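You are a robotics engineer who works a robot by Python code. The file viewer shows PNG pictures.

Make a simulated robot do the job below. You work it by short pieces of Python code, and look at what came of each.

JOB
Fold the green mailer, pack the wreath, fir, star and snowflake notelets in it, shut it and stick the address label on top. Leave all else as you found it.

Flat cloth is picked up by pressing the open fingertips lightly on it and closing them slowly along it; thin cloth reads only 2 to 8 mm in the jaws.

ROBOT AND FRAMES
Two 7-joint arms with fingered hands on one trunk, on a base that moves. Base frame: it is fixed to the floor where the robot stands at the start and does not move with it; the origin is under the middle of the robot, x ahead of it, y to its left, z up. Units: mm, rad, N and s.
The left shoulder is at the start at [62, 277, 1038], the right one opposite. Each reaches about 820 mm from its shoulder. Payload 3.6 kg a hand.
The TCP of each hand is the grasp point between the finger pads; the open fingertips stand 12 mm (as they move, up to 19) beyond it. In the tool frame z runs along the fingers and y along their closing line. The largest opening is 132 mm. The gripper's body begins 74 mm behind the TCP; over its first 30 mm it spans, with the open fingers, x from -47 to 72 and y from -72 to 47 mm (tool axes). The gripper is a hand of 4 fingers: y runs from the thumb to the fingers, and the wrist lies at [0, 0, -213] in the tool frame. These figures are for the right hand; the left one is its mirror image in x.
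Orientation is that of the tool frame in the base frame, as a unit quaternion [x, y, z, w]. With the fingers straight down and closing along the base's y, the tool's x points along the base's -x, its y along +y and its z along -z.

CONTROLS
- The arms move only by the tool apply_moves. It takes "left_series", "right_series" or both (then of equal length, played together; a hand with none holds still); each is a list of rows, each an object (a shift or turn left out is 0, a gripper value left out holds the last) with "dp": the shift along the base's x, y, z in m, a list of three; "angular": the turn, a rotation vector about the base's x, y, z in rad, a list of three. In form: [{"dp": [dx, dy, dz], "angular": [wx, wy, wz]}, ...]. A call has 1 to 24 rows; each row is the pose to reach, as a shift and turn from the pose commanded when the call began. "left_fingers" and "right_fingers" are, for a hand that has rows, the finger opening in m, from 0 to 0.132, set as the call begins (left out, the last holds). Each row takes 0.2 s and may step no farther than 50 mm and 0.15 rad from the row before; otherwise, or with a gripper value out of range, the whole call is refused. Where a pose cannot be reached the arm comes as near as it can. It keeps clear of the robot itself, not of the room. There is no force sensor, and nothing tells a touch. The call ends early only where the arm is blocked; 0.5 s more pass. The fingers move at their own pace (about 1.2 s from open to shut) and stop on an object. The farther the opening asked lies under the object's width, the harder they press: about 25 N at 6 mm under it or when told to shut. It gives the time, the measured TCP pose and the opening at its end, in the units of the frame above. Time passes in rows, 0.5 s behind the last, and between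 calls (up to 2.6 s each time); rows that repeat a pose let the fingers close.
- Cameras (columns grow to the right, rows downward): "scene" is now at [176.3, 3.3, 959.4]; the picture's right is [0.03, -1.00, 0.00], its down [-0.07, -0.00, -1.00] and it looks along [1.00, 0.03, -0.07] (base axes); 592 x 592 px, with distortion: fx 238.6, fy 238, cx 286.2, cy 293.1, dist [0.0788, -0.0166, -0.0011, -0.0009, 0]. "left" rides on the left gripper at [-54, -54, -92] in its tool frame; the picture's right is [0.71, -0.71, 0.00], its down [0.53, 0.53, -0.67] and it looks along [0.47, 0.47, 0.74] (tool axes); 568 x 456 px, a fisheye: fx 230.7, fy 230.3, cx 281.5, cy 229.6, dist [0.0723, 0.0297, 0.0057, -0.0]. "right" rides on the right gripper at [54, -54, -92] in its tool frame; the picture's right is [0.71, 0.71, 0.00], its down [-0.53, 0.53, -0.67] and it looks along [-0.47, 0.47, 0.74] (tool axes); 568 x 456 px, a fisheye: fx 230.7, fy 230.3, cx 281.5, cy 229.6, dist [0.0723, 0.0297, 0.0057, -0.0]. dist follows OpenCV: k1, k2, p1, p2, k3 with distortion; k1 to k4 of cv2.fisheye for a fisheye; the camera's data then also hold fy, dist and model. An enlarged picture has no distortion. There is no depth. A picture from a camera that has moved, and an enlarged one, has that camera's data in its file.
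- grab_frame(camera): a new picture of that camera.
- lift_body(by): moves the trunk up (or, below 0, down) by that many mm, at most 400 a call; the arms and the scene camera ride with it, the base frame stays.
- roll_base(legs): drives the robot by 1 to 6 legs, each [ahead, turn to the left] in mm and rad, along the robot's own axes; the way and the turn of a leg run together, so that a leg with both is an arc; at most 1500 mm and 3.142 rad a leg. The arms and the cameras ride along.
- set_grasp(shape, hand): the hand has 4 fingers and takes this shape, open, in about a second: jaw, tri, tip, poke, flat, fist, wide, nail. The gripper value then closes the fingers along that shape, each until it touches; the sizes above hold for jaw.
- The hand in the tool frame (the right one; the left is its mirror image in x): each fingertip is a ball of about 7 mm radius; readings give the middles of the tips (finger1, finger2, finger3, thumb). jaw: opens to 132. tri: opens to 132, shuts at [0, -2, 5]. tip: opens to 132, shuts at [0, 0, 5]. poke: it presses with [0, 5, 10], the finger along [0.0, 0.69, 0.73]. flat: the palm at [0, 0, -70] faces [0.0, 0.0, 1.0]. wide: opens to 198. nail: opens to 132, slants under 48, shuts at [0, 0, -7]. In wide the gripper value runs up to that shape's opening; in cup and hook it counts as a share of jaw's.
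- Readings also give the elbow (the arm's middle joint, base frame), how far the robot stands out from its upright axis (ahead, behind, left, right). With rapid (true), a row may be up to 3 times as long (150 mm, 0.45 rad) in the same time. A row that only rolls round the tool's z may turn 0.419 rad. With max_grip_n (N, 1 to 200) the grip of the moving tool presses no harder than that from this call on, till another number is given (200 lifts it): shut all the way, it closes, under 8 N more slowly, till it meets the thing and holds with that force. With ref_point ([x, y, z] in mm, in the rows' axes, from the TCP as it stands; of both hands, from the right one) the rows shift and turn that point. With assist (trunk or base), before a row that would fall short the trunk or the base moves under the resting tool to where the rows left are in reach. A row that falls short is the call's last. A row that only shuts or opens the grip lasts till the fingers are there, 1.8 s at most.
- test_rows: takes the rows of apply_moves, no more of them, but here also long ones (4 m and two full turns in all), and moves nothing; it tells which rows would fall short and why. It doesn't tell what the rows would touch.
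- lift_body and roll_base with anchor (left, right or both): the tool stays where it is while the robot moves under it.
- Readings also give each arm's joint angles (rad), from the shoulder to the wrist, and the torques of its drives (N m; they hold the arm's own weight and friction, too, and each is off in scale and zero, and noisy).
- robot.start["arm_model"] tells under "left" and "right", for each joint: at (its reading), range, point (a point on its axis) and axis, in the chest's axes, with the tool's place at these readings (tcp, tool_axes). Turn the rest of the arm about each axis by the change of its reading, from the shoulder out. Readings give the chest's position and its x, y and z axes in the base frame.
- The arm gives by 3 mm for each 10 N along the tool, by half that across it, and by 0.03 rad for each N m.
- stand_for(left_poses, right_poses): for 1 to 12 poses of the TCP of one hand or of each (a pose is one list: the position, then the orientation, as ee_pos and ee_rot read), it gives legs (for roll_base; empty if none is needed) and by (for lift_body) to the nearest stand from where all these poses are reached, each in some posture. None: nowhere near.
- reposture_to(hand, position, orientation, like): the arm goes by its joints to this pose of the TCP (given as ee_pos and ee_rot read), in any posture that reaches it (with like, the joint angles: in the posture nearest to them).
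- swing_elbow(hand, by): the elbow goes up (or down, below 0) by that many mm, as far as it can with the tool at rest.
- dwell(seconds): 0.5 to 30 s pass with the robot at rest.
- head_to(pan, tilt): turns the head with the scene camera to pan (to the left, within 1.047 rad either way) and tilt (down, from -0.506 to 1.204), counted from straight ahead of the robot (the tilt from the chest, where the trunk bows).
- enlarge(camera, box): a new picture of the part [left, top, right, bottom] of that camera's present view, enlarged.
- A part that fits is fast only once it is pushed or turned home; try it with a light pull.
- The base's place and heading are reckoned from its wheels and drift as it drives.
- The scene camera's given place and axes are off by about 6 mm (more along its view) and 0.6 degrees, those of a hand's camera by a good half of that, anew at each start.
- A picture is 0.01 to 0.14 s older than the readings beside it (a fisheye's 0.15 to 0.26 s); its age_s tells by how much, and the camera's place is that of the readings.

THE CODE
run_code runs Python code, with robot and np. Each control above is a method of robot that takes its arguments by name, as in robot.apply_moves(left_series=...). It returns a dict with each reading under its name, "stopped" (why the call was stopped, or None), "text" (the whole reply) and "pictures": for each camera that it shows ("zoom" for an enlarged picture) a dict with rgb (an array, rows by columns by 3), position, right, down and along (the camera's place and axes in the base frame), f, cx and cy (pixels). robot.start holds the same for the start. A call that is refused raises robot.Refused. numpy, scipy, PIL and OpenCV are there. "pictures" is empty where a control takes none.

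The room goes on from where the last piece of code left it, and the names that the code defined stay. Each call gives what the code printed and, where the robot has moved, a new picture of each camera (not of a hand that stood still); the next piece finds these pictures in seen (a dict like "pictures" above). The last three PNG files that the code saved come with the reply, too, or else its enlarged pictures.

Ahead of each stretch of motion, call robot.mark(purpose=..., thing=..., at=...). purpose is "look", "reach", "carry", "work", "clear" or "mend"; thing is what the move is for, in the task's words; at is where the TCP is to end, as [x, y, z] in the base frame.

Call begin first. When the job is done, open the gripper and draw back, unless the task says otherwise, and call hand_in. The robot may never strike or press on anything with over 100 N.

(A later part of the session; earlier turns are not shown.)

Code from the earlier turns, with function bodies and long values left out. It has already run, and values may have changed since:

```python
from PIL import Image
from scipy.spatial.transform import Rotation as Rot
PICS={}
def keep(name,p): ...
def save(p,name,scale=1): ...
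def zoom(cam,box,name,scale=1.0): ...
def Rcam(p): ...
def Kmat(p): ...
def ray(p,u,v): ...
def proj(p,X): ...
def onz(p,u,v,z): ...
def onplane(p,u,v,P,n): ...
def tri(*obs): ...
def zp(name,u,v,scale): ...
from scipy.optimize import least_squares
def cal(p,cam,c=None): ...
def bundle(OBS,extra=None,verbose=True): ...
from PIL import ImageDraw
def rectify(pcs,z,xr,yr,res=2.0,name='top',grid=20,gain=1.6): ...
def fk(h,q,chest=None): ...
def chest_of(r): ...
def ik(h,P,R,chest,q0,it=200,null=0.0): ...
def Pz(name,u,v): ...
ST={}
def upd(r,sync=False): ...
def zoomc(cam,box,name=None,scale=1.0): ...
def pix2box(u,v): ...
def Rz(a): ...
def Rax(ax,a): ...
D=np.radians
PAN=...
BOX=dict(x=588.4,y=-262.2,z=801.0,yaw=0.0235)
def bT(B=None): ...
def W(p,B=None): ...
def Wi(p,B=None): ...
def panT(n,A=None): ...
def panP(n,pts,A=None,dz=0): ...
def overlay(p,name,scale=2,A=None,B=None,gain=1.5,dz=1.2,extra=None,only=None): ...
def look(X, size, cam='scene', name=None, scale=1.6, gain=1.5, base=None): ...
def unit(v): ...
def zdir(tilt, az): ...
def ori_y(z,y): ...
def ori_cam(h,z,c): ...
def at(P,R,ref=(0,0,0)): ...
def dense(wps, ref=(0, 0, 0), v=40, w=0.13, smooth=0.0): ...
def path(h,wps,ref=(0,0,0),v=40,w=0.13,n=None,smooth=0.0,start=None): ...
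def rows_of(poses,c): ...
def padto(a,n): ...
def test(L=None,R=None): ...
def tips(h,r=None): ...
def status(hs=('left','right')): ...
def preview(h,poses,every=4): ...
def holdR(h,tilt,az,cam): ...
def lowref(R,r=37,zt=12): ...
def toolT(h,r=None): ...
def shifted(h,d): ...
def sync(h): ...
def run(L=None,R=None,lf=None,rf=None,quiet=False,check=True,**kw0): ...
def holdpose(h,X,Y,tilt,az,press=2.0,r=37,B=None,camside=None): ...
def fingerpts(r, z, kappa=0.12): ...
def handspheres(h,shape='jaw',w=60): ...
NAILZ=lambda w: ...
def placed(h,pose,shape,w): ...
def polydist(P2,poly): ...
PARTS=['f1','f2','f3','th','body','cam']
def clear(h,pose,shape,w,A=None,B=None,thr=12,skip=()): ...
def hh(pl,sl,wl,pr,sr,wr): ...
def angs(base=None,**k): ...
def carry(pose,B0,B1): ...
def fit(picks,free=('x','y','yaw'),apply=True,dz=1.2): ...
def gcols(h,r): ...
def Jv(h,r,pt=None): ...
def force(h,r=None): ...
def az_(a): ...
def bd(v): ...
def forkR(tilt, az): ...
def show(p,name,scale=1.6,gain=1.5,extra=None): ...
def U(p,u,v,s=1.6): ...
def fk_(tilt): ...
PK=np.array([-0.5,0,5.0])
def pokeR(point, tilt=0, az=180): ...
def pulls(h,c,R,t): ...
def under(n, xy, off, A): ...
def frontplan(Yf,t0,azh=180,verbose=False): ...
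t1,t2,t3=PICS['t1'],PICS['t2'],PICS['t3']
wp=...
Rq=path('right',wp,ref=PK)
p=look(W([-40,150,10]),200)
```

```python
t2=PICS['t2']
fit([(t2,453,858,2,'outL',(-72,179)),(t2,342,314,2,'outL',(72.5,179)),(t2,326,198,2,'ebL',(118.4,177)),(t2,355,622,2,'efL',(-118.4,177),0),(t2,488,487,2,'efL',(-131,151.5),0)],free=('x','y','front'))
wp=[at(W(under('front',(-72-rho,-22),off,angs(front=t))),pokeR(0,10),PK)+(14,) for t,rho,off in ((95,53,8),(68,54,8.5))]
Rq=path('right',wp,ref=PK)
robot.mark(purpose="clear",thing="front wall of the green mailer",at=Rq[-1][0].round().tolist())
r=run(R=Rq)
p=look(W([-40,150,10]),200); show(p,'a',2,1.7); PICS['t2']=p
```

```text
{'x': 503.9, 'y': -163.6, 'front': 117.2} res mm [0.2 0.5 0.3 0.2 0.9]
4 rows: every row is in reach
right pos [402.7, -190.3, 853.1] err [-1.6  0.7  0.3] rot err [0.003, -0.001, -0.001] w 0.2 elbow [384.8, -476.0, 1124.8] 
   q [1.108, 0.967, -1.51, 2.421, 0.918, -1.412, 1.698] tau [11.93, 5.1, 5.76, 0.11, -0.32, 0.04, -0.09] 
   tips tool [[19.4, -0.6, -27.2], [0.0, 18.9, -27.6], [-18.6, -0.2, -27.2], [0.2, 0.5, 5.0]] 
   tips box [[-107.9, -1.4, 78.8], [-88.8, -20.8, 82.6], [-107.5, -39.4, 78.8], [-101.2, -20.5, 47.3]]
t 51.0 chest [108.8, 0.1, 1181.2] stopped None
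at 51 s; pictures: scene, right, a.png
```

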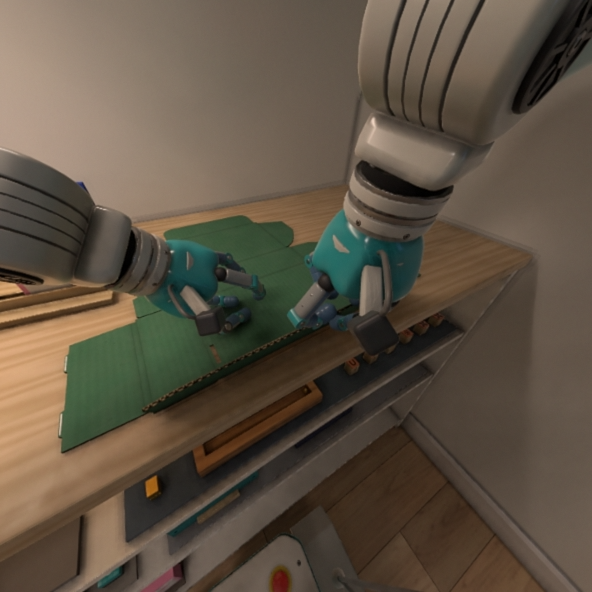

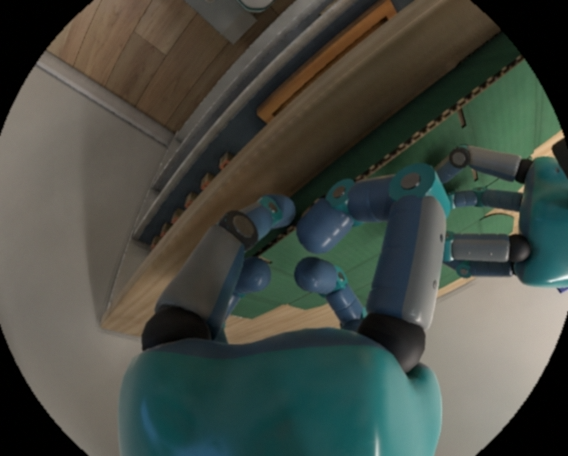

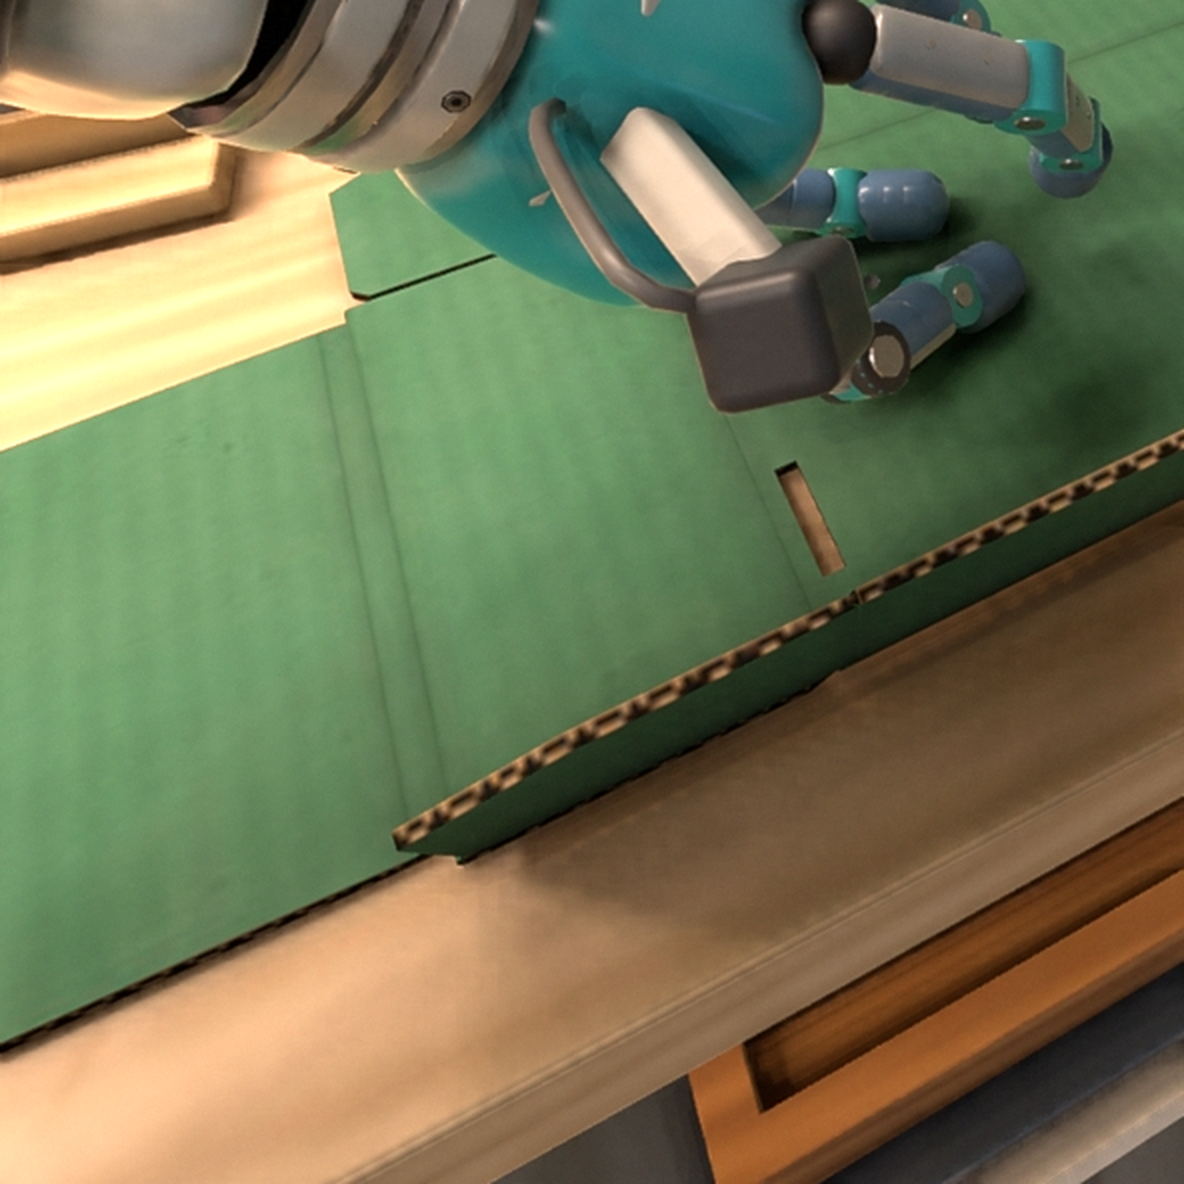

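```python
t2=PICS['t2']
fit([(t2,458,856,2,'outL',(-72,179)),(t2,344,311,2,'outL',(72.5,179)),(t2,330,195,2,'ebL',(118.4,177)),(t2,774,469,2,'base',(-22.2,108.8)),(t2,395,841,2,'efL',(-118.4,177),0),(t2,545,755,2,'efL',(-131,151.5),0),(t2,856,596,2,'front',(-135.7,110.5),0)],free=('x','y','front'))
print(clear('right',toolT('right'),'poke',0))
p=zoomc('right',[240,165,340,265]); show(p,'b',1.6,2.0)
p=look(tips('right')[3],70); show(p,'c',1.6,2.2)
```

```text
{'x': 503.5, 'y': -163.4, 'front': 65.0} res mm [0.8 0.5 0.6 0.2 0.4 3.1 0.8]
{'front:f1': 7.4, 'front:f3': 7.2, 'front:th': -1.9}
at 51 s; pictures: b.png, c.png
```

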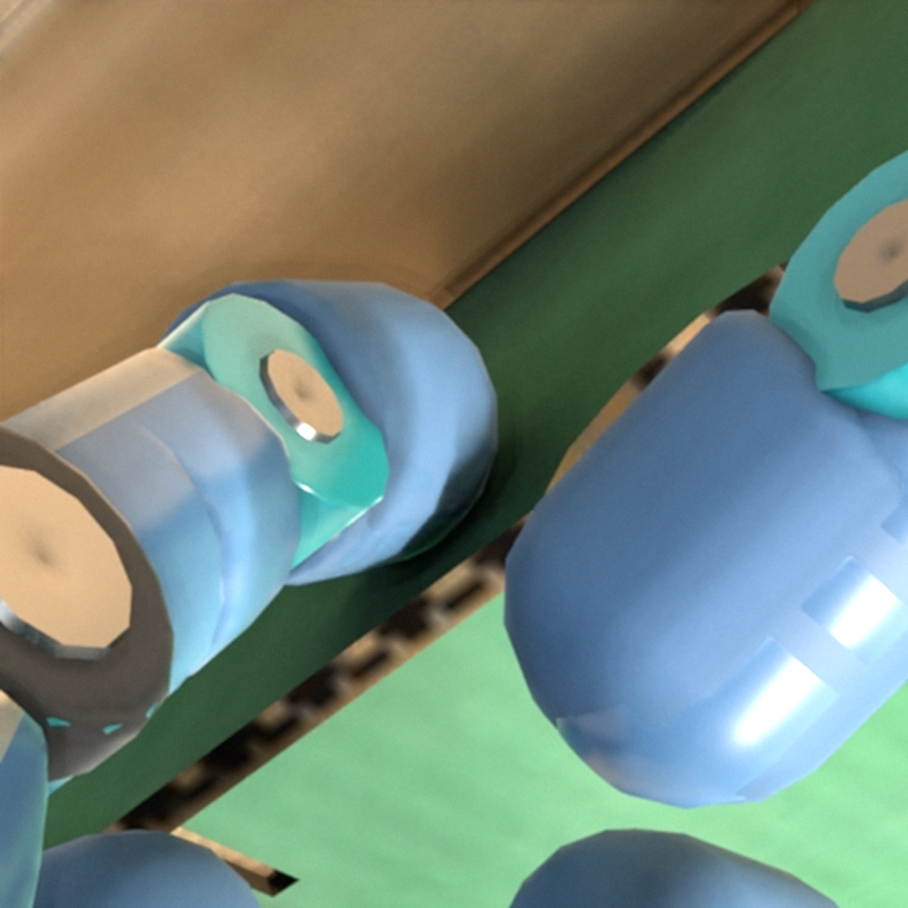

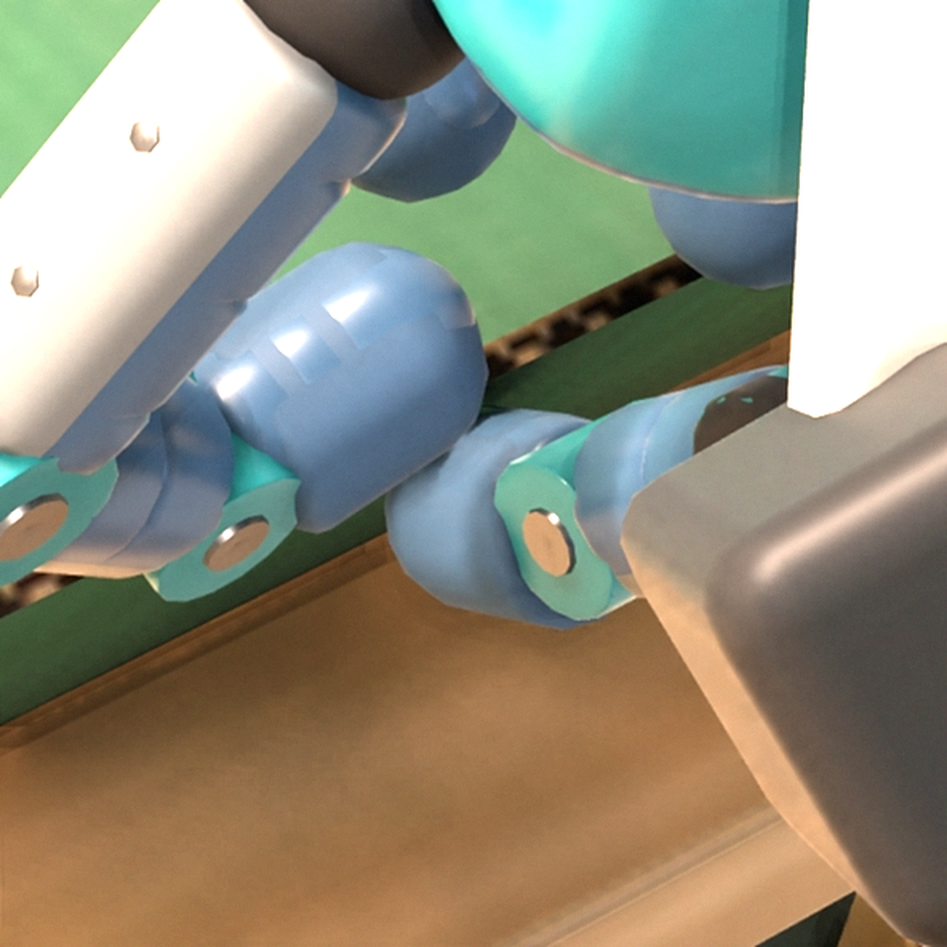

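```python
wp=[at(W(under('front',(-72-rho,-22),off,angs(front=t))),pokeR(0,9),PK)+(14,) for t,rho,off in ((52,55,9),(38,56,10))]
Rq=path('right',wp,ref=PK)
r=run(R=Rq)
p=look(W([-60,130,10]),200); show(p,'a',2,1.7); PICS['t2']=p
```

```text
3 rows: every row is in reach
right pos [381.5, -192.1, 831.4] err [-0.4 -0.  -1.1] rot err [0.004, -0.001, -0.004] w 0.2 elbow [378.9, -474.9, 1108.2] 
   q [1.047, 0.944, -1.552, 2.433, 0.838, -1.419, 1.731] tau [11.34, 4.44, 5.26, 0.72, -0.11, 0.08, -0.07] 
   tips tool [[19.4, -0.6, -27.2], [0.0, 18.9, -27.6], [-18.6, -0.2, -27.2], [0.2, 0.5, 5.0]] 
   tips box [[-128.3, -2.2, 57.2], [-109.2, -21.6, 60.6], [-128.1, -40.2, 57.2], [-122.2, -21.3, 25.5]]
t 52.0 chest [108.9, -0.0, 1181.2] stopped None
at 52 s; pictures: scene, right, a.png
```

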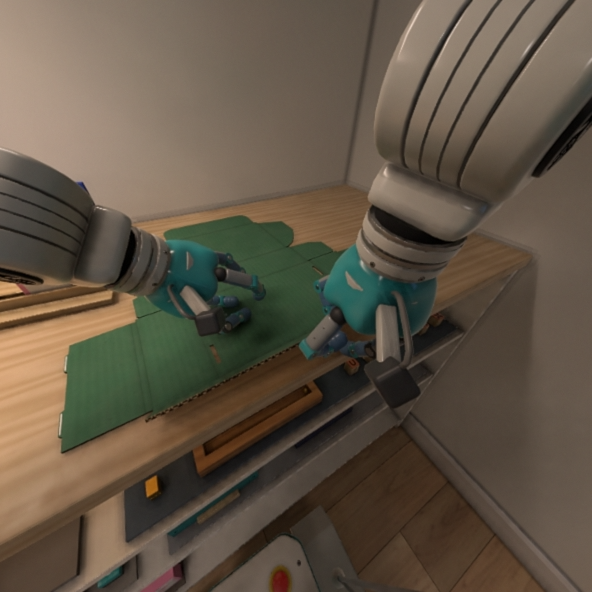

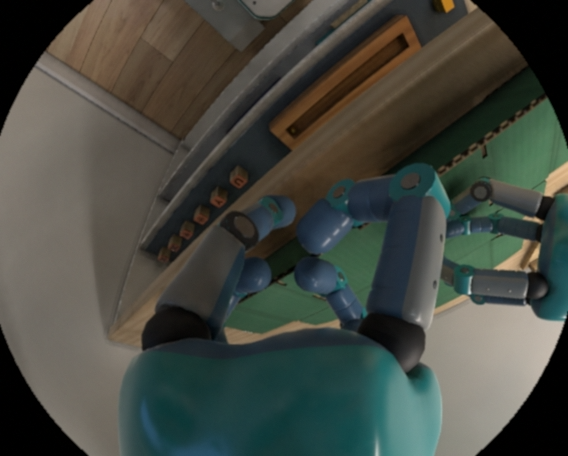

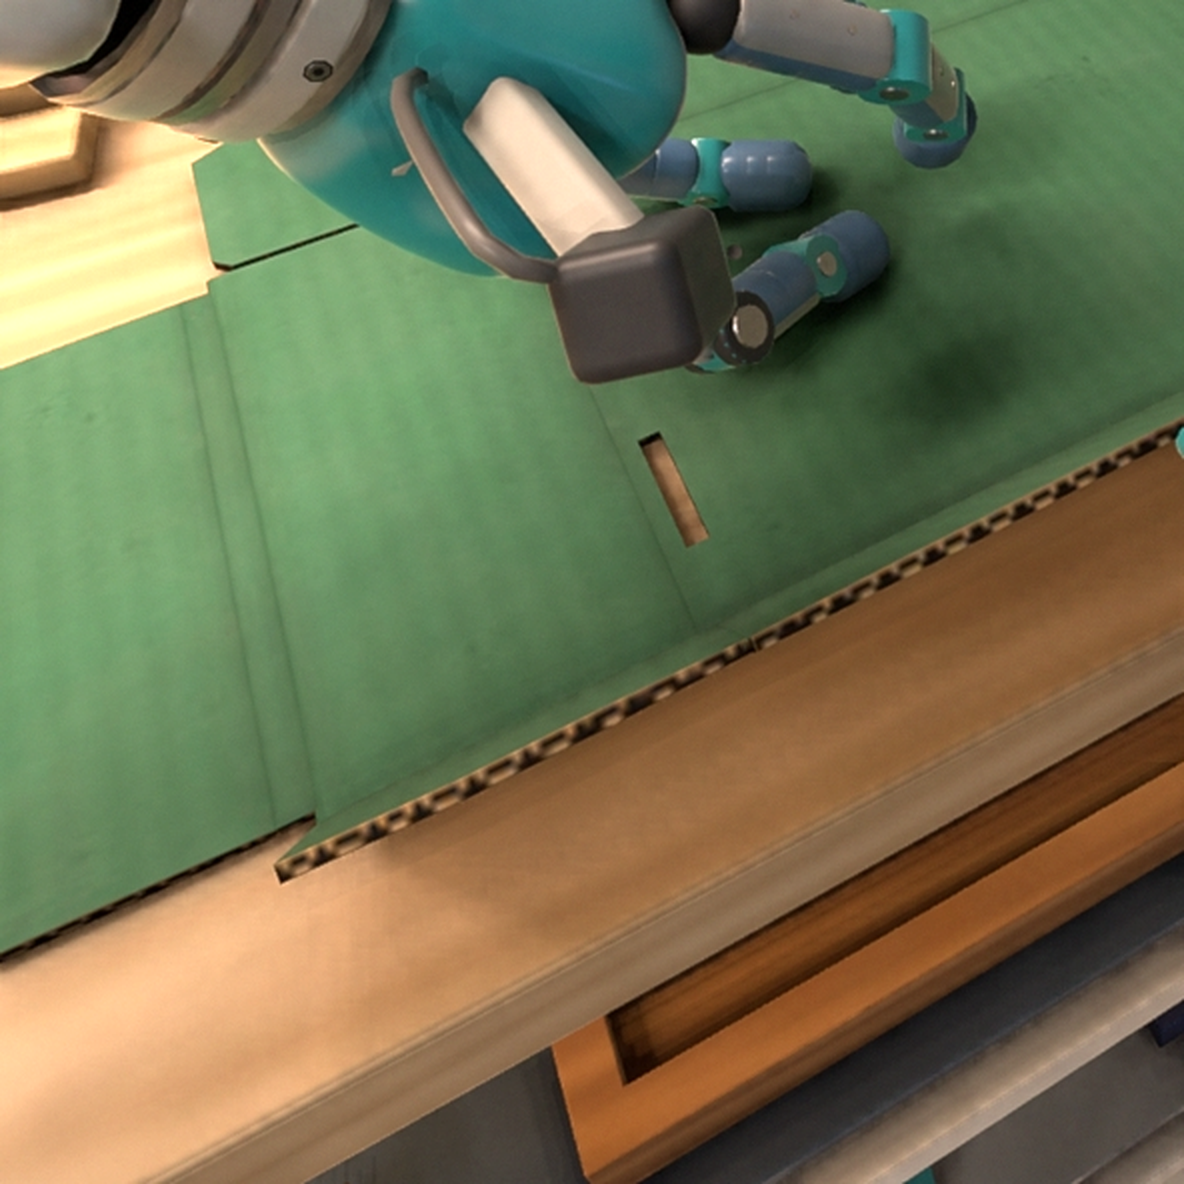

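```python
t2=PICS['t2']
fit([(t2,206,282,2,'outL',(72.5,179)),(t2,192,165,2,'ebL',(118.4,177)),(t2,638,440,2,'base',(-22.2,108.8)),(t2,709,537,2,'base',(-52,104.8)),(t2,278,874,2,'efL',(-118.4,177),0),(t2,755,645,2,'front',(-135.7,110.5),0)],free=('x','y','front'))
print(clear('right',toolT('right'),'poke',0))
```

```text
{'x': 503.4, 'y': -163.8, 'front': 54.3} res mm [0.2 0.2 0.3 0.1 0.3 0.6]
{'front:f1': 8.5, 'front:f2': 0.4, 'front:f3': 8.8}
at 52 s; pictures: none, as the robot has not moved
```

```python
import time
HL={'front':221,'back':221,'lid':205,'tuck':196}
for n in 'LR': HL.update({'ef'+n:60,'eb'+n:61,'out'+n:144,'sp'+n:136,'in'+n:136,'d'+n:130})
REST={k:0.0 for k in HL}; REST['front']=54.3; EL=63.
POLY={n:np.array(PAN[n][3],float) for n in PAN}
def _ac(P):
    x,y=P.T; x2,y2=np.roll(x,-1),np.roll(y,-1); c=x*y2-x2*y; A=c.sum()/2; return abs(A),np.array([((x+x2)*c).sum()/(6*A),((y+y2)*c).sum()/(6*A),0])
AC={n:_ac(POLY[n]) for n in PAN}
def allT(A):
    T={'base':(np.eye(3),np.zeros(3))}
    for n in ('front','back','lid','tuck','efL','ebL','outL','spL','inL','dL','efR','ebR','outR','spR','inR','dR'):
        par,pt,ax,_=PAN[n]; R,t=T[par]; a=np.radians(A[n]); c,s=np.cos(a),np.sin(a)
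        if ax[0]: s*=ax[0]; Ri=np.array([[1,0,0],[0,c,-s],[0,s,c]])
        else: s*=ax[1]; Ri=np.array([[c,0,s],[0,1,0],[-s,0,c]])
        p=np.array([pt[0],pt[1],0.]); T[n]=(R@Ri,R@(p-Ri@p)+t)
    return T
def pdist(P2,n):
    a=POLY[n]; ab=np.roll(a,-1,0)-a; d=P2[:,None,:]-a[None]; t=np.clip((d*ab).sum(2)/(ab*ab).sum(1),0,1); dd=np.linalg.norm(d-t[...,None]*ab,axis=2).min(1)
    b=a+ab; y=P2[:,1:2]; den=np.where(ab[:,1]==0,1,ab[:,1]); cr=((a[:,1]>y)!=(b[:,1]>y))&(P2[:,0:1]<a[:,0]+(y-a[:,1])*ab[:,0]/den)
    return np.where(cr.sum(1)%2==1,0,dd)
def gaps(S,T,n):
    R,t=T[n]; Pl=(S[:,:3]-t)@R; return np.hypot(pdist(Pl[:,:2],n),Pl[:,2])-S[:,3]-1.3
def simstep(A,rest,S,dofs,pans,extra=None,K=6.):
    T=allT(A); near={n:np.where(gaps(S,T,n)<14)[0] for n in pans}; near={n:i for n,i in near.items() if len(i)}
    ks=np.array([1.22*HL[n] for n in dofs]); r0=np.array([rest[n] for n in dofs]); x0=np.array([A[n] for n in dofs])
    def res(x):
        B=dict(A); B.update(zip(dofs,x)); T=allT(B); out=[np.sqrt(ks)*np.radians(x-r0)]
        out.append([np.sqrt(2*4.4e-6*AC[n][0]*((T[n][0]@AC[n][1]+T[n][1])[2]+400)) for n in pans])
        for n,i in near.items(): out.append(np.sqrt(K)*np.minimum(gaps(S[i],T,n),0))
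        for n in pans: out.append(np.minimum((POLY[n]@T[n][0][2,:2])+T[n][1][2],0)*1.0)
        if extra: out.append(extra(B,T))
        return np.concatenate(out)
    for it in range(12):
        s=least_squares(res,x0,bounds=(x0-3,x0+3),diff_step=None,xtol=1e-4,ftol=1e-7,max_nfev=15)
        big=np.abs(s.x-x0).max()>2.9; x0=s.x; yld=False
        for j,n in enumerate(dofs):
            if abs(x0[j]-r0[j])>EL+0.3: yld=True
            if abs(x0[j]-r0[j])>EL: r0[j]=x0[j]-np.sign(x0[j]-r0[j])*EL
        B=dict(A); B.update(zip(dofs,x0)); T=allT(B); near={n:np.where(gaps(S,T,n)<14)[0] for n in pans}; near={n:i for n,i in near.items() if len(i)}
        if not big and not yld: break
    A.update(zip(dofs,x0)); rest.update(zip(dofs,r0)); T=allT(A); con={}
    for n,i in near.items():
        g=gaps(S[i],T,n)
        for j,gg in zip(i,g):
            if gg<-0.005: k=n+':'+('L' if S[j,5] else 'R')+PARTS[int(S[j,4])]; con[k]=round(con.get(k,0)-K*gg,1)
    return con
def spheres(Lpose=None,Lsh=None,Rpose=None,Rsh=None,B=None):
    out=[]
    for h,ps,sh,f in (('left',Lpose,Lsh,1),('right',Rpose,Rsh,0)):
        if ps is None: continue
        S=placed(h,ps,*sh); S[:,:3]=Wi(S[:,:3],B); out.append(np.c_[S,np.full(len(S),f)])
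    return np.vstack(out)
def interp(a,b,s): return (a[0]+s*(b[0]-a[0]),Rot.from_rotvec(s*Rot.from_matrix(b[1]@a[1].T).as_rotvec()).as_matrix()@a[1])
def simulate(Ls,Lsh,Rs,Rsh,A,rest,dofs,pans,extra=None,step=4,B=None,every=1):
    A=dict(A); rest=dict(rest); n=max(len(x) for x in (Ls,Rs) if x); Ls,Rs=padto(Ls,n),padto(Rs,n); hist=[]
    for i in range(n):
        j=max(i-1,0); m=1
        for X in (Ls,Rs):
            if X: m=max(m,int(np.ceil((np.linalg.norm(X[i][0]-X[j][0])+60*np.linalg.norm(Rot.from_matrix(X[i][1]@X[j][1].T).as_rotvec()))/step)))
        for s in np.linspace(0,1,m+1)[1:]:
            S=spheres(interp(Ls[j],Ls[i],s) if Ls else None,Lsh,interp(Rs[j],Rs[i],s) if Rs else None,Rsh,B); con=simstep(A,rest,S,dofs,pans,extra)
        hist.append((dict(A),S))
        if i%every==0 or i==n-1: print(i,' '.join(f'{k}={A[k]:.0f}' for k in dofs),{k:float(v) for k,v in con.items()},'minz',round(float((S[S[:,5]==0,2]-S[S[:,5]==0,3]).min()),0) if Rs else '')
    print('rest',{k:round(float(rest[k])) for k in dofs}); return A,rest,hist
def draw(hist,idx,name='sim',views=((0,2),(1,2),(0,1)),sc=0.75,sz=330):
    im=Image.new('RGB',(sz*len(idx),sz*len(views)),'white'); d=ImageDraw.Draw(im)
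    for c,i in enumerate(idx):
        A,S=hist[i]; T=allT(A)
        for rr,(a,b) in enumerate(views):
            def f(P):
                u=P[...,a]*(-1 if a==1 else 1); v=P[...,b]; return np.stack([c*sz+sz/2+(u-(50 if a==0 else 0))*sc,rr*sz+(sz-30 if b==2 else sz/2)-v*sc],-1)
            for s in S:
                u,v=f(s[:3]); q=s[3]*sc; d.ellipse([u-q,v-q,u+q,v+q],outline=(0,0,255) if s[5] else ((255,0,0) if s[4]!=5 else (0,0,0)))
            for n in PAN:
                P=np.c_[POLY[n],np.zeros(len(POLY[n]))]@T[n][0].T+T[n][1]; d.line([tuple(x) for x in f(np.r_[P,P[:1]])],fill=(0,140,0),width=2)
            d.text((c*sz+5,rr*sz+5),str(i),fill=(0,0,0))
    im.save(name+'.png')
# rehearsal: poke under the right dust flap, raise, slide down to the back wall, press over
def pk(X,Y,Z,tilt,az,point): return at(W([X,Y,Z]),pokeR(point,tilt,az),PK)
def pkn(X,Y,Z,tilt,az,roll=0):
    R=forkR(tilt,az_(az)); R=R@Rz(D(roll)); return at(W([X,Y,Z]),R,PK)
hpB=holdpose('left',-32,20,45,az_(120),press=0,r=22)
wp=[pkn(200,-143,10,45,-120),pkn(192,-141,50,50,-115),pkn(165,-138,90,58,-105,15),pkn(130,-134,115,60,-95,30),pkn(95,-130,125,60,-85,35),pkn(85,-115,105,55,-70,35),pkn(82,-90,65,50,-60,35),pkn(72,-80,52,45,-60,35),pkn(52,-80,48,40,-60,35),pkn(33,-80,33,35,-60,35)]
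Rs=[wp[0]]+path('right',wp[1:],ref=PK,v=20,start=wp[0])
t0=time.time()
A,rest,hist=simulate([hpB],('jaw',30),Rs,('poke',0),angs(back=12,front=54),REST,['back','lid','dR','dL','ebR'],['back','lid','tuck','dR','dL','ebR','ebL'],step=6)
print(time.time()-t0); draw(hist,[0,6,10,14,len(hist)-1])
```

```text
0 back=5 lid=2 dR=7 dL=-0 ebR=-0 {'dR:Rth': 0.5} minz 3.0
1 back=11 lid=6 dR=10 dL=-0 ebR=-0 {'dR:Rth': 0.7} minz 21.0
2 back=17 lid=9 dR=12 dL=-0 ebR=-0 {'dR:Rth': 0.9} minz 38.0
3 back=23 lid=12 dR=15 dL=-0 ebR=-0 {'dR:Rth': 1.2} minz 54.0
4 back=29 lid=16 dR=17 dL=-0 ebR=-0 {'dR:Rth': 1.4} minz 69.0
5 back=45 lid=3 dR=15 dL=-0 ebR=-0 {'dR:Rf2': 6.0, 'dR:Rth': 9.6} minz 82.0
6 back=66 lid=-22 dR=14 dL=-0 ebR=-0 {'dR:Rf2': 16.8, 'dR:Rth': 24.1} minz 94.0
7 back=90 lid=-50 dR=14 dL=-0 ebR=0 {'dR:Rf2': 35.7, 'dR:Rth': 48.9} minz 103.0
8 back=77 lid=-10 dR=17 dL=-0 ebR=-0 {'dR:Rf1': 3.4, 'dR:Rth': 5.3} minz 107.0
9 back=92 lid=-21 dR=13 dL=-0 ebR=0 {'dR:Rf1': 13.6, 'dR:Rth': 17.9} minz 109.0
10 back=95 lid=-24 dR=8 dL=-0 ebR=0 {'dR:Rf1': 13.4, 'dR:Rth': 18.1} minz 102.0
11 back=98 lid=-26 dR=3 dL=-0 ebR=0 {'dR:Rf1': 12.9, 'dR:Rth': 17.9} minz 95.0
12 back=92 lid=-16 dR=0 dL=-0 ebR=0 {'dR:Rf1': 27.4, 'dR:Rth': 23.0, 'dR:Rbody': 11.8} minz 82.0
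13 back=89 lid=-11 dR=-1 dL=-0 ebR=-0 {'lid:Rth': 15.2, 'dR:Rf1': 36.9, 'dR:Rbody': 78.1, 'dR:Rth': 14.2} minz 67.0
14 back=91 lid=-18 dR=11 dL=-0 ebR=0 {'back:Rth': 31.8, 'lid:Rf1': 1.4, 'lid:Rth': 1.2, 'dR:Rf1': 28.1, 'dR:Rbody': 101.8} minz 53.0
15 back=104 lid=-33 dR=19 dL=-0 ebR=0 {'back:Rth': 70.7, 'lid:Rf1': 37.8, 'dR:Rf1': 29.2, 'dR:Rbody': 112.1} minz 44.0
16 back=124 lid=-52 dR=22 dL=-0 ebR=0 {'back:Rth': 59.4, 'lid:Rf1': 57.5, 'dR:Rf1': 26.4, 'dR:Rbody': 117.8} minz 38.0
17 back=146 lid=-70 dR=20 dL=-0 ebR=0 {'back:Rth': 39.5, 'lid:Rf1': 74.9, 'lid:Rbody': 9.8, 'dR:Rf1': 12.3, 'dR:Rbody': 116.2} minz 26.0
rest {'back': 83, 'lid': -7, 'dR': 0, 'dL': 0, 'ebR': 0}
12.513073444366455
at 52 s; pictures: sim.png
```

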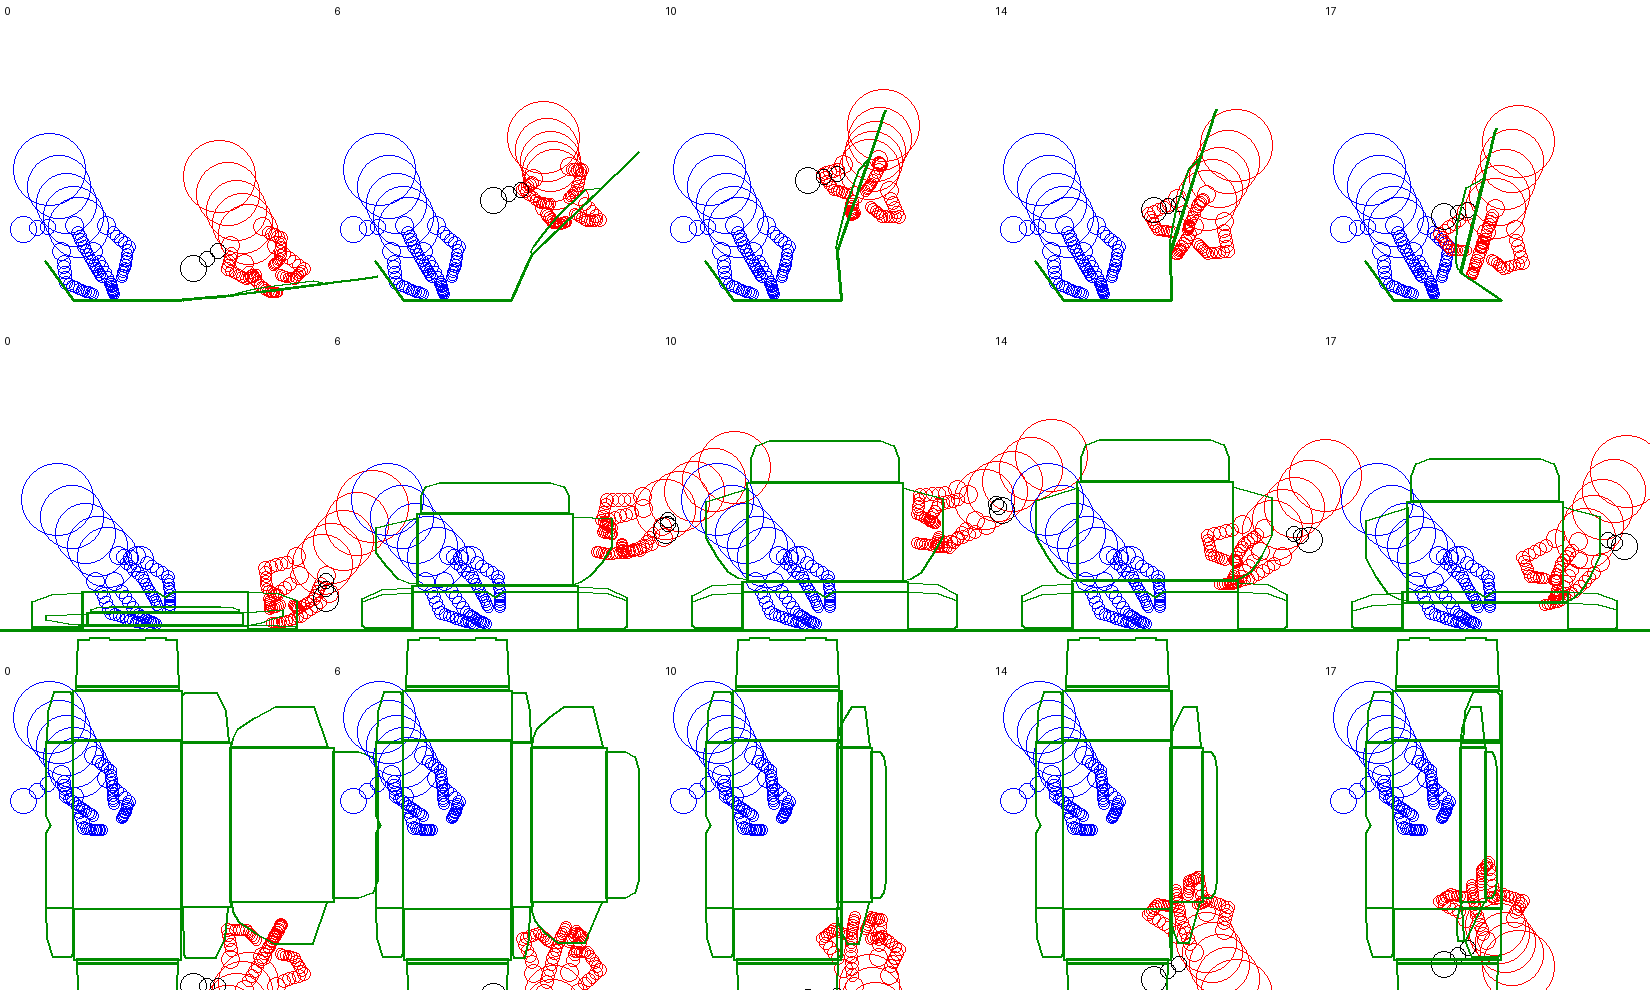

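```python
JT=np.array([0,0,5.])
def cone(h,X,Y,Z,tilt,az,cam='up',B=None):
    z=Rz((B or BOX)['yaw'])@zdir(tilt,az); a=D(az)
    c={'up':np.array([-np.cos(a),-np.sin(a),1.0]),'cw':np.array([np.sin(a),-np.cos(a),0]),'ccw':np.array([-np.sin(a),np.cos(a),0]),'down':np.array([np.cos(a),np.sin(a),-1.0])}[cam]
    return at(W([X,Y,Z],B),ori_cam(h,z,Rz((B or BOX)['yaw'])@c),JT)
hpB=cone('left',-42,40,12,60,110,'ccw')
print(clear('left',hpB,'jaw',0,thr=10))
for cam in ('cw','ccw'):
    wp=[cone('right',165,-85,20,58,-103,cam),cone('right',135,-85,35,55,-90,cam),cone('right',105,-80,45,50,-75,cam),cone('right',80,-72,52,45,-65,cam),cone('right',55,-70,54,40,-62,cam),cone('right',33,-70,38,35,-62,cam)]
    Rs=[wp[0]]+path('right',wp[1:],ref=JT,v=20,start=wp[0])
    print(cam,clear('right',wp[0],'jaw',0,angs(back=50,lid=10),thr=3))
    if cam=='ccw':
        A,rest,hist=simulate([hpB],('jaw',0),Rs,('jaw',0),angs(back=55,lid=15,front=54),REST,['back','lid','dR','dL','ebR'],['back','lid','tuck','dR','dL','ebR','ebL'],step=6)
        draw(hist,[0,2,4,6,len(hist)-1]); preview('right',Rs,2)
```

```text
{'base:f1': 7.8, 'base:f2': 7.8, 'base:f3': -1.4, 'base:th': -1.4, 'front:th': -9.0, 'front:body': -8.1, 'front:cam': 7.5, 'efL:th': -0.6, 'efL:body': -12.2, 'efL:cam': 9.5, 'outL:f3': 9.2}
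cw {'lid:f1': 0.2, 'ebR:body': 1.8, 'dR:f1': -8.6, 'dR:body': -13.4}
ccw {'lid:f3': 0.2, 'ebR:body': 1.8, 'dR:f3': -8.6, 'dR:body': -13.4}
0 back=47 lid=19 dR=29 dL=-0 ebR=-0 {'dR:Rf3': 0.6, 'dR:Rbody': 2.2} minz 9.0
1 back=56 lid=21 dR=19 dL=-0 ebR=-0 {'lid:Rf3': 0.9, 'dR:Rf3': 0.9, 'dR:Rbody': 1.4} minz 16.0
2 back=66 lid=19 dR=8 dL=-0 ebR=-0 {'lid:Rf3': 1.8, 'dR:Rf3': 1.3, 'dR:Rbody': 0.5} minz 24.0
3 back=74 lid=16 dR=0 dL=0 ebR=-0 {'lid:Rf3': 3.3, 'dR:Rf3': 0.4} minz 28.0
4 back=81 lid=18 dR=0 dL=0 ebR=-0 {'lid:Rf3': 3.6} minz 32.0
5 back=88 lid=20 dR=0 dL=0 ebR=-0 {'lid:Rf3': 3.4} minz 37.0
6 back=99 lid=11 dR=0 dL=0 ebR=0 {'lid:Rf3': 3.8} minz 41.0
7 back=113 lid=2 dR=0 dL=0 ebR=0 {'back:Rf3': 3.9, 'lid:Rf3': 0.7} minz 43.0
8 back=129 lid=3 dR=0 dL=0 ebR=0 {'back:Rf2': 5.2} minz 38.0
9 back=147 lid=-14 dR=0 dL=-2 ebR=0 {'back:Rf2': 7.6, 'dL:Lbody': 1.1} minz 28.0
rest {'back': 84, 'lid': 0, 'dR': 0, 'dL': 0, 'ebR': 0}
0 tcp [ 672. -243.  824.] q [0.88, 0.74, -1.04, 0.79, 2.42, -1.09, 2.18] elbow [ 377. -438. 1051.] wrist [ 642. -421.  937.] err 0.0 0.0
2 tcp [ 643. -245.  839.] q [0.94, 0.77, -1.09, 0.81, 2.38, -1.27, 2.13] elbow [ 385. -439. 1067.] wrist [ 654. -419.  961.] err 0.0 0.0
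4 tcp [ 619. -242.  848.] q [1.0, 0.77, -1.15, 0.84, 2.31, -1.39, 2.07] elbow [ 394. -436. 1081.] wrist [ 664. -400.  982.] err 0.0 0.0
6 tcp [ 590. -234.  856.] q [1.05, 0.81, -1.21, 1.0, 2.21, -1.43, 2.06] elbow [ 397. -443. 1098.] wrist [ 661. -368. 1006.] err 0.0 0.0
8 tcp [ 556. -234.  853.] q [1.04, 0.93, -1.26, 1.3, 2.11, -1.31, 2.18] elbow [ 381. -471. 1113.] wrist [ 625. -346. 1021.] err 0.0 0.0
9 tcp [ 542. -234.  843.] q [1.03, 0.97, -1.29, 1.41, 2.05, -1.24, 2.25] elbow [ 374. -481. 1116.] wrist [ 605. -338. 1018.] err 0.0 0.0
at 52 s; pictures: sim.png
```

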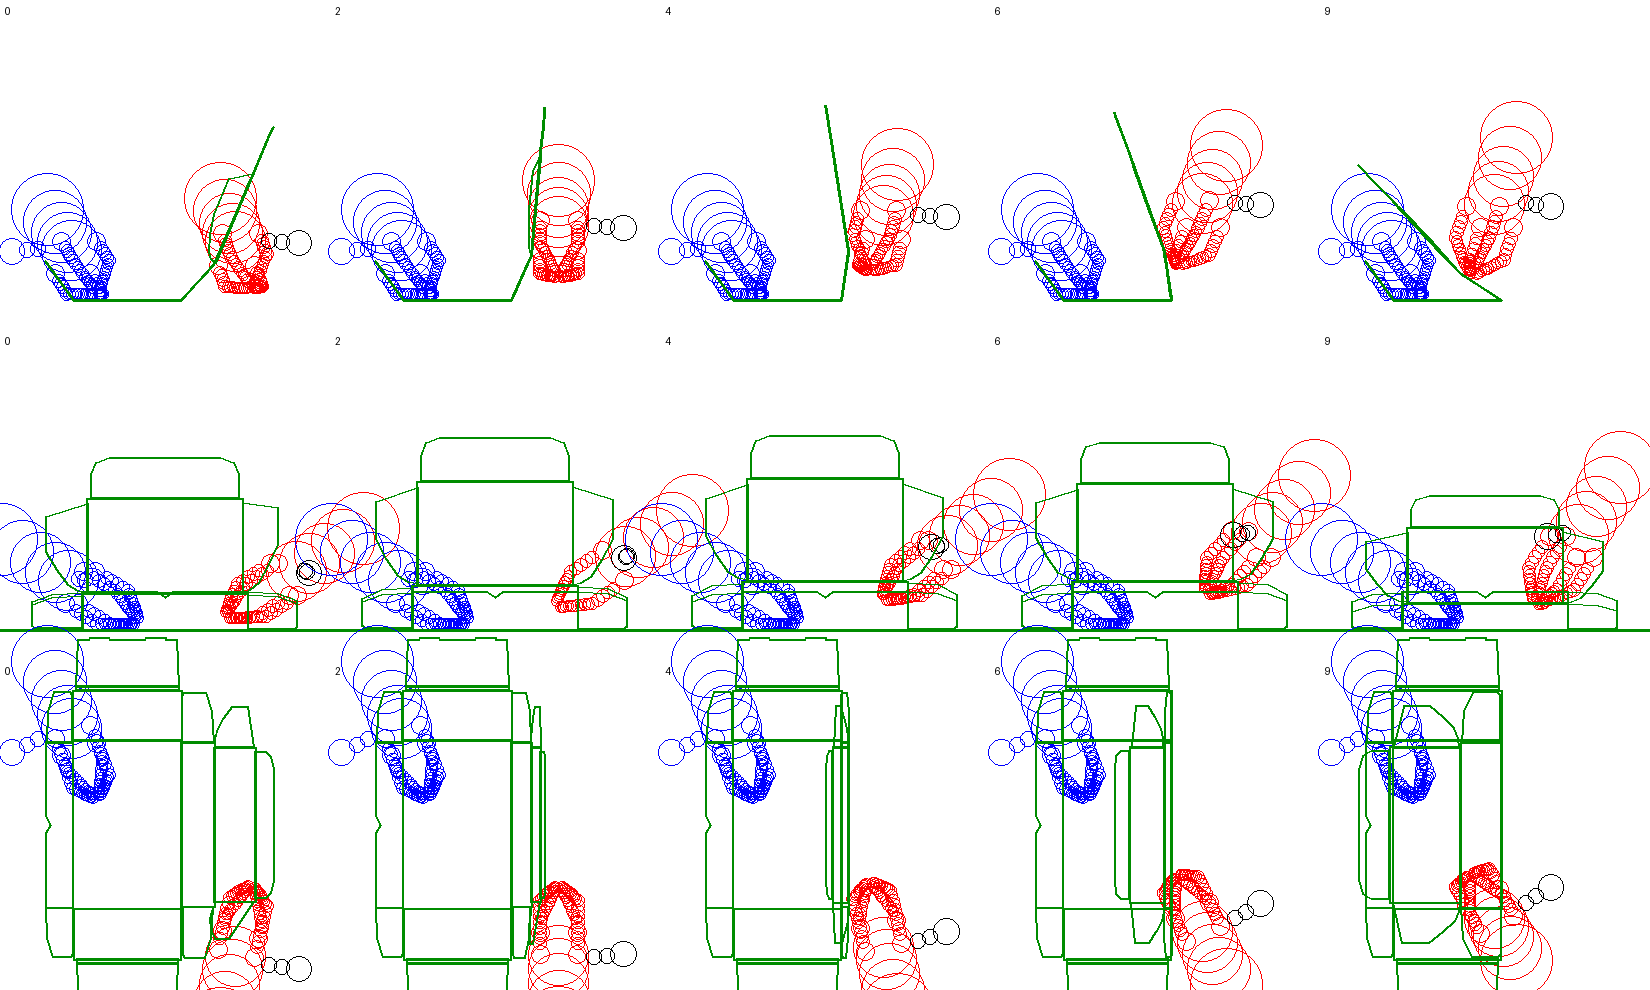

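```python
c=ST['cmd_right']; wait=cone('right',150,-205,62,45,-113,'ccw')
mid=interp((c[0],c[1]),wait,0.5)
Rp=path('right',[at(W([-122,-21,50]),pokeR(0,4),PK)+(20,),at(W([-105,-30,78]),pokeR(0,0),PK)+(25,),at(W([20,-130,95]),mid[1],PK),wait],ref=PK,smooth=0.4,w=0.145)
print([clear('right',x,'poke',0,thr=6) for x in Rp]); print([hh(toolT('left'),'jaw',30,x,'poke',0)[0] for x in Rp]); preview('right',Rp,3)
print(clear('right',wait,'jaw',132))
test(R=Rp)
```

```text
[{'front:th': 4.4}, {}, {}, {}, {}, {}, {}, {}, {}, {}, {}, {}, {}, {}, {}, {}, {}, {}, {}, {}, {}, {}]
[54.5, 54.1, 59.8, 66.7, 62.6, 67.6, 80.5, 97.2, 114.5, 128.6, 140.3, 152.0, 161.7, 170.3, 177.7, 186.1, 195.2, 204.4, 210.4, 217.7, 224.5, 232.9]
0 tcp [ 383. -192.  852.] q [1.11, 0.97, -1.5, 2.42, 1.02, -1.41, 1.68] elbow [ 382. -475. 1127.] wrist [ 366. -193. 1065.] err 0.1 0.0
3 tcp [ 420. -214.  887.] q [1.17, 1.1, -1.39, 2.28, 1.36, -1.33, 1.57] elbow [ 368. -499. 1165.] wrist [ 431. -224. 1099.] err 0.0 0.0
6 tcp [ 462. -243.  892.] q [1.12, 1.2, -1.31, 2.09, 1.58, -1.23, 1.63] elbow [ 344. -522. 1172.] wrist [ 487. -280. 1100.] err 0.0 0.0
9 tcp [ 503. -273.  897.] q [1.07, 1.25, -1.26, 1.89, 1.78, -1.17, 1.73] elbow [ 329. -533. 1173.] wrist [ 530. -339. 1098.] err 0.0 0.0
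12 tcp [ 544. -300.  898.] q [1.03, 1.26, -1.22, 1.68, 1.96, -1.13, 1.85] elbow [ 324. -537. 1167.] wrist [ 563. -395. 1087.] err 0.0 0.0
15 tcp [ 584. -322.  887.] q [0.98, 1.21, -1.2, 1.44, 2.13, -1.1, 2.0] elbow [ 328. -531. 1150.] wrist [ 589. -442. 1063.] err 0.0 0.0
18 tcp [ 624. -342.  877.] q [0.95, 1.15, -1.18, 1.23, 2.27, -1.06, 2.19] elbow [ 334. -523. 1133.] wrist [ 605. -480. 1038.] err 0.0 0.0
21 tcp [ 664. -363.  867.] q [0.93, 1.09, -1.17, 1.06, 2.38, -0.99, 2.43] elbow [ 342. -513. 1118.] wrist [ 613. -505. 1017.] err 0.0 0.0
{}
22 rows: every row is in reach
at 52 s; pictures: scene
```

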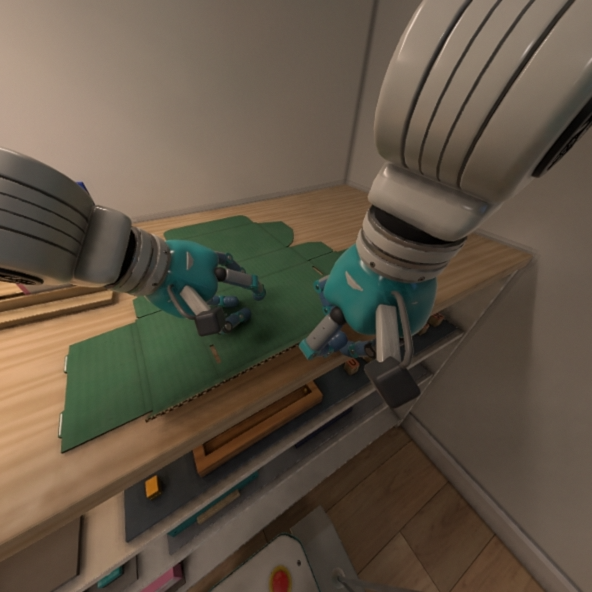

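```python
robot.mark(purpose="reach",thing="lid and back wall of the green mailer",at=wait[0].round().tolist())
print(clear('right',Rp[6],'jaw',132),hh(toolT('left'),'jaw',30,Rp[6],'jaw',132))
r=run(R=Rp[:7],quiet=True)
upd(robot.set_grasp(shape='jaw',hand='right'))
a1=cone('left',-96,50,66,42,100,'ccw')
La=path('left',[shifted('left',[0,0,30])+(14,),cone('left',-30,50,62,44,100,'ccw')+(14,),a1+(14,)],ref=JT,smooth=0.6,n=15)
print([clear('left',x,'jaw',0,thr=5) for x in La])
r=run(La,Rp[7:],lf=0,rf=0)
```

```text
{} (44.1, 'f1', 'f1')
7 rows: every row is in reach
[{}, {}, {}, {}, {}, {}, {}, {}, {}, {}, {}, {}, {}, {}, {'front:th': 4.6}]
15 rows: every row is in reach
left pos [405.5, -117.3, 871.3] err [ 1.7 -1.   0.6] rot err [-0.005, 0.004, 0.003] w 0.1 elbow [458.1, 274.2, 1150.5] 
   q [1.457, 0.326, -1.761, 1.977, -2.621, 0.691, -1.22] tau [12.71, 2.63, 3.46, 0.59, -0.29, -0.3, 0.03] 
   tips tool [[-6.4, 0.2, 6.2], [0.3, 4.8, 4.7], [6.3, 0.5, 5.9], [-0.5, -5.1, 6.0]] 
   tips box [[-97.9, 43.9, 68.9], [-90.4, 47.4, 68.9], [-90.1, 52.1, 63.1], [-98.6, 49.9, 63.7]]
right pos [664.0, -362.4, 866.8] err [-0.   0.5  0.3] rot err [-0.0, 0.002, -0.004] w 19.7 elbow [339.0, -515.5, 1118.3] 
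   q [0.902, 1.087, -1.129, 1.072, 2.346, -0.99, 2.447] tau [16.12, 9.62, 6.54, -0.99, 0.46, 0.06, -0.07] 
   tips tool [[18.5, 0.3, 6.2], [0.3, 16.1, 5.4], [-16.2, 0.8, 5.5], [-0.2, -18.9, 4.8]] 
   tips box [[158.4, -217.4, 52.0], [136.6, -207.4, 53.8], [142.1, -192.4, 69.6], [165.9, -201.1, 71.9]]
t 59.0 chest [110.2, 0.1, 1183.7] stopped None
at 59 s; pictures: scene, right, left
```

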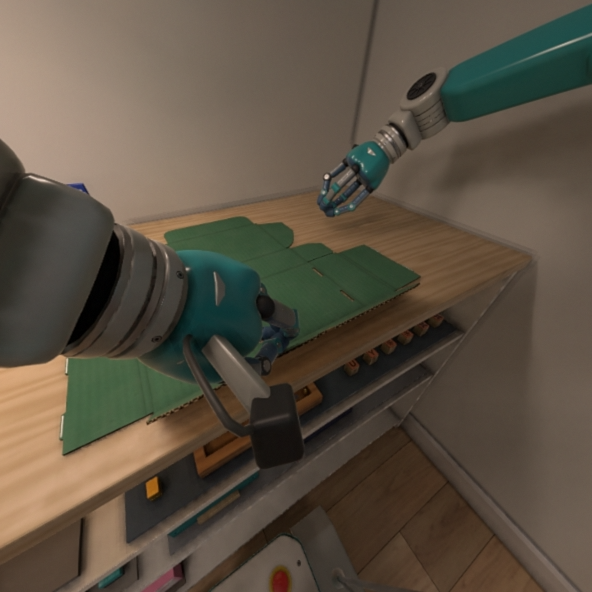

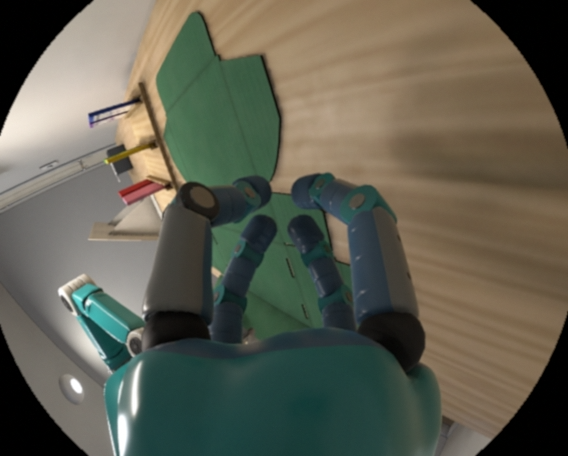

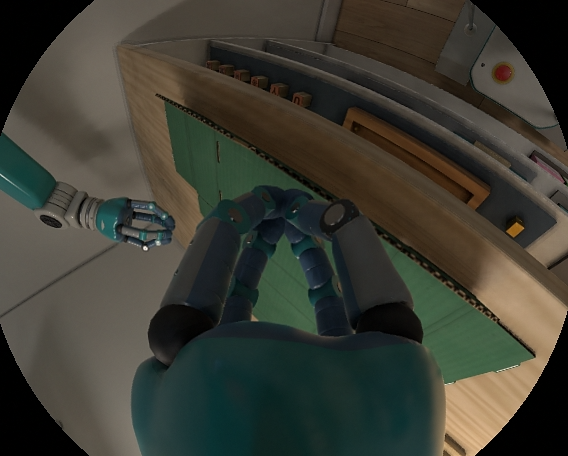

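```python
a2=cone('left',-95,50,15,42,100,'ccw')
robot.mark(purpose="work",thing="front wall of the green mailer",at=a2[0].round().tolist())
r=run(path('left',[a2+(9,)],ref=JT)); status(['right'])
```

```text
6 rows: every row is in reach
left pos [404.5, -115.3, 821.9] err [-0.3  1.   2.2] rot err [-0.004, 0.002, 0.001] w 0.1 elbow [448.7, 271.5, 1111.8] 
   q [1.337, 0.288, -1.808, 1.874, -2.719, 0.653, -1.244] tau [11.72, 1.81, 1.32, -0.09, 0.11, 0.07, -0.04] 
   tips tool [[-6.4, 0.2, 6.2], [0.3, 4.8, 4.7], [6.3, 0.5, 5.9], [0.5, -3.7, 5.2]] 
   tips box [[-98.8, 46.0, 19.5], [-91.3, 49.5, 19.5], [-90.9, 54.2, 13.8], [-97.8, 52.6, 15.1]]
t 61.3 chest [110.0, -0.0, 1183.7] stopped None
right pos [664.2, -362.1, 866.9] err [0.2 0.8 0.4] rot err [0.001, 0.0, -0.003] w 0.0 elbow [339.9, -513.2, 1114.8] 
   q [0.902, 1.086, -1.129, 1.07, 2.346, -0.99, 2.447] tau [15.44, 9.95, 6.18, -0.99, 0.55, 0.11, -0.1] 
   tips tool [[4.6, -0.1, 5.7], [0.4, 4.2, 6.3], [-5.5, 0.5, 6.4], [-0.1, -4.7, 3.5]] 
   tips box [[152.6, -207.1, 59.6], [147.2, -204.4, 59.1], [147.7, -199.3, 63.9], [153.7, -204.3, 65.8]]
t 61.3 chest [110.0, -0.0, 1183.7] stopped None
at 61 s; pictures: scene, right, left
```

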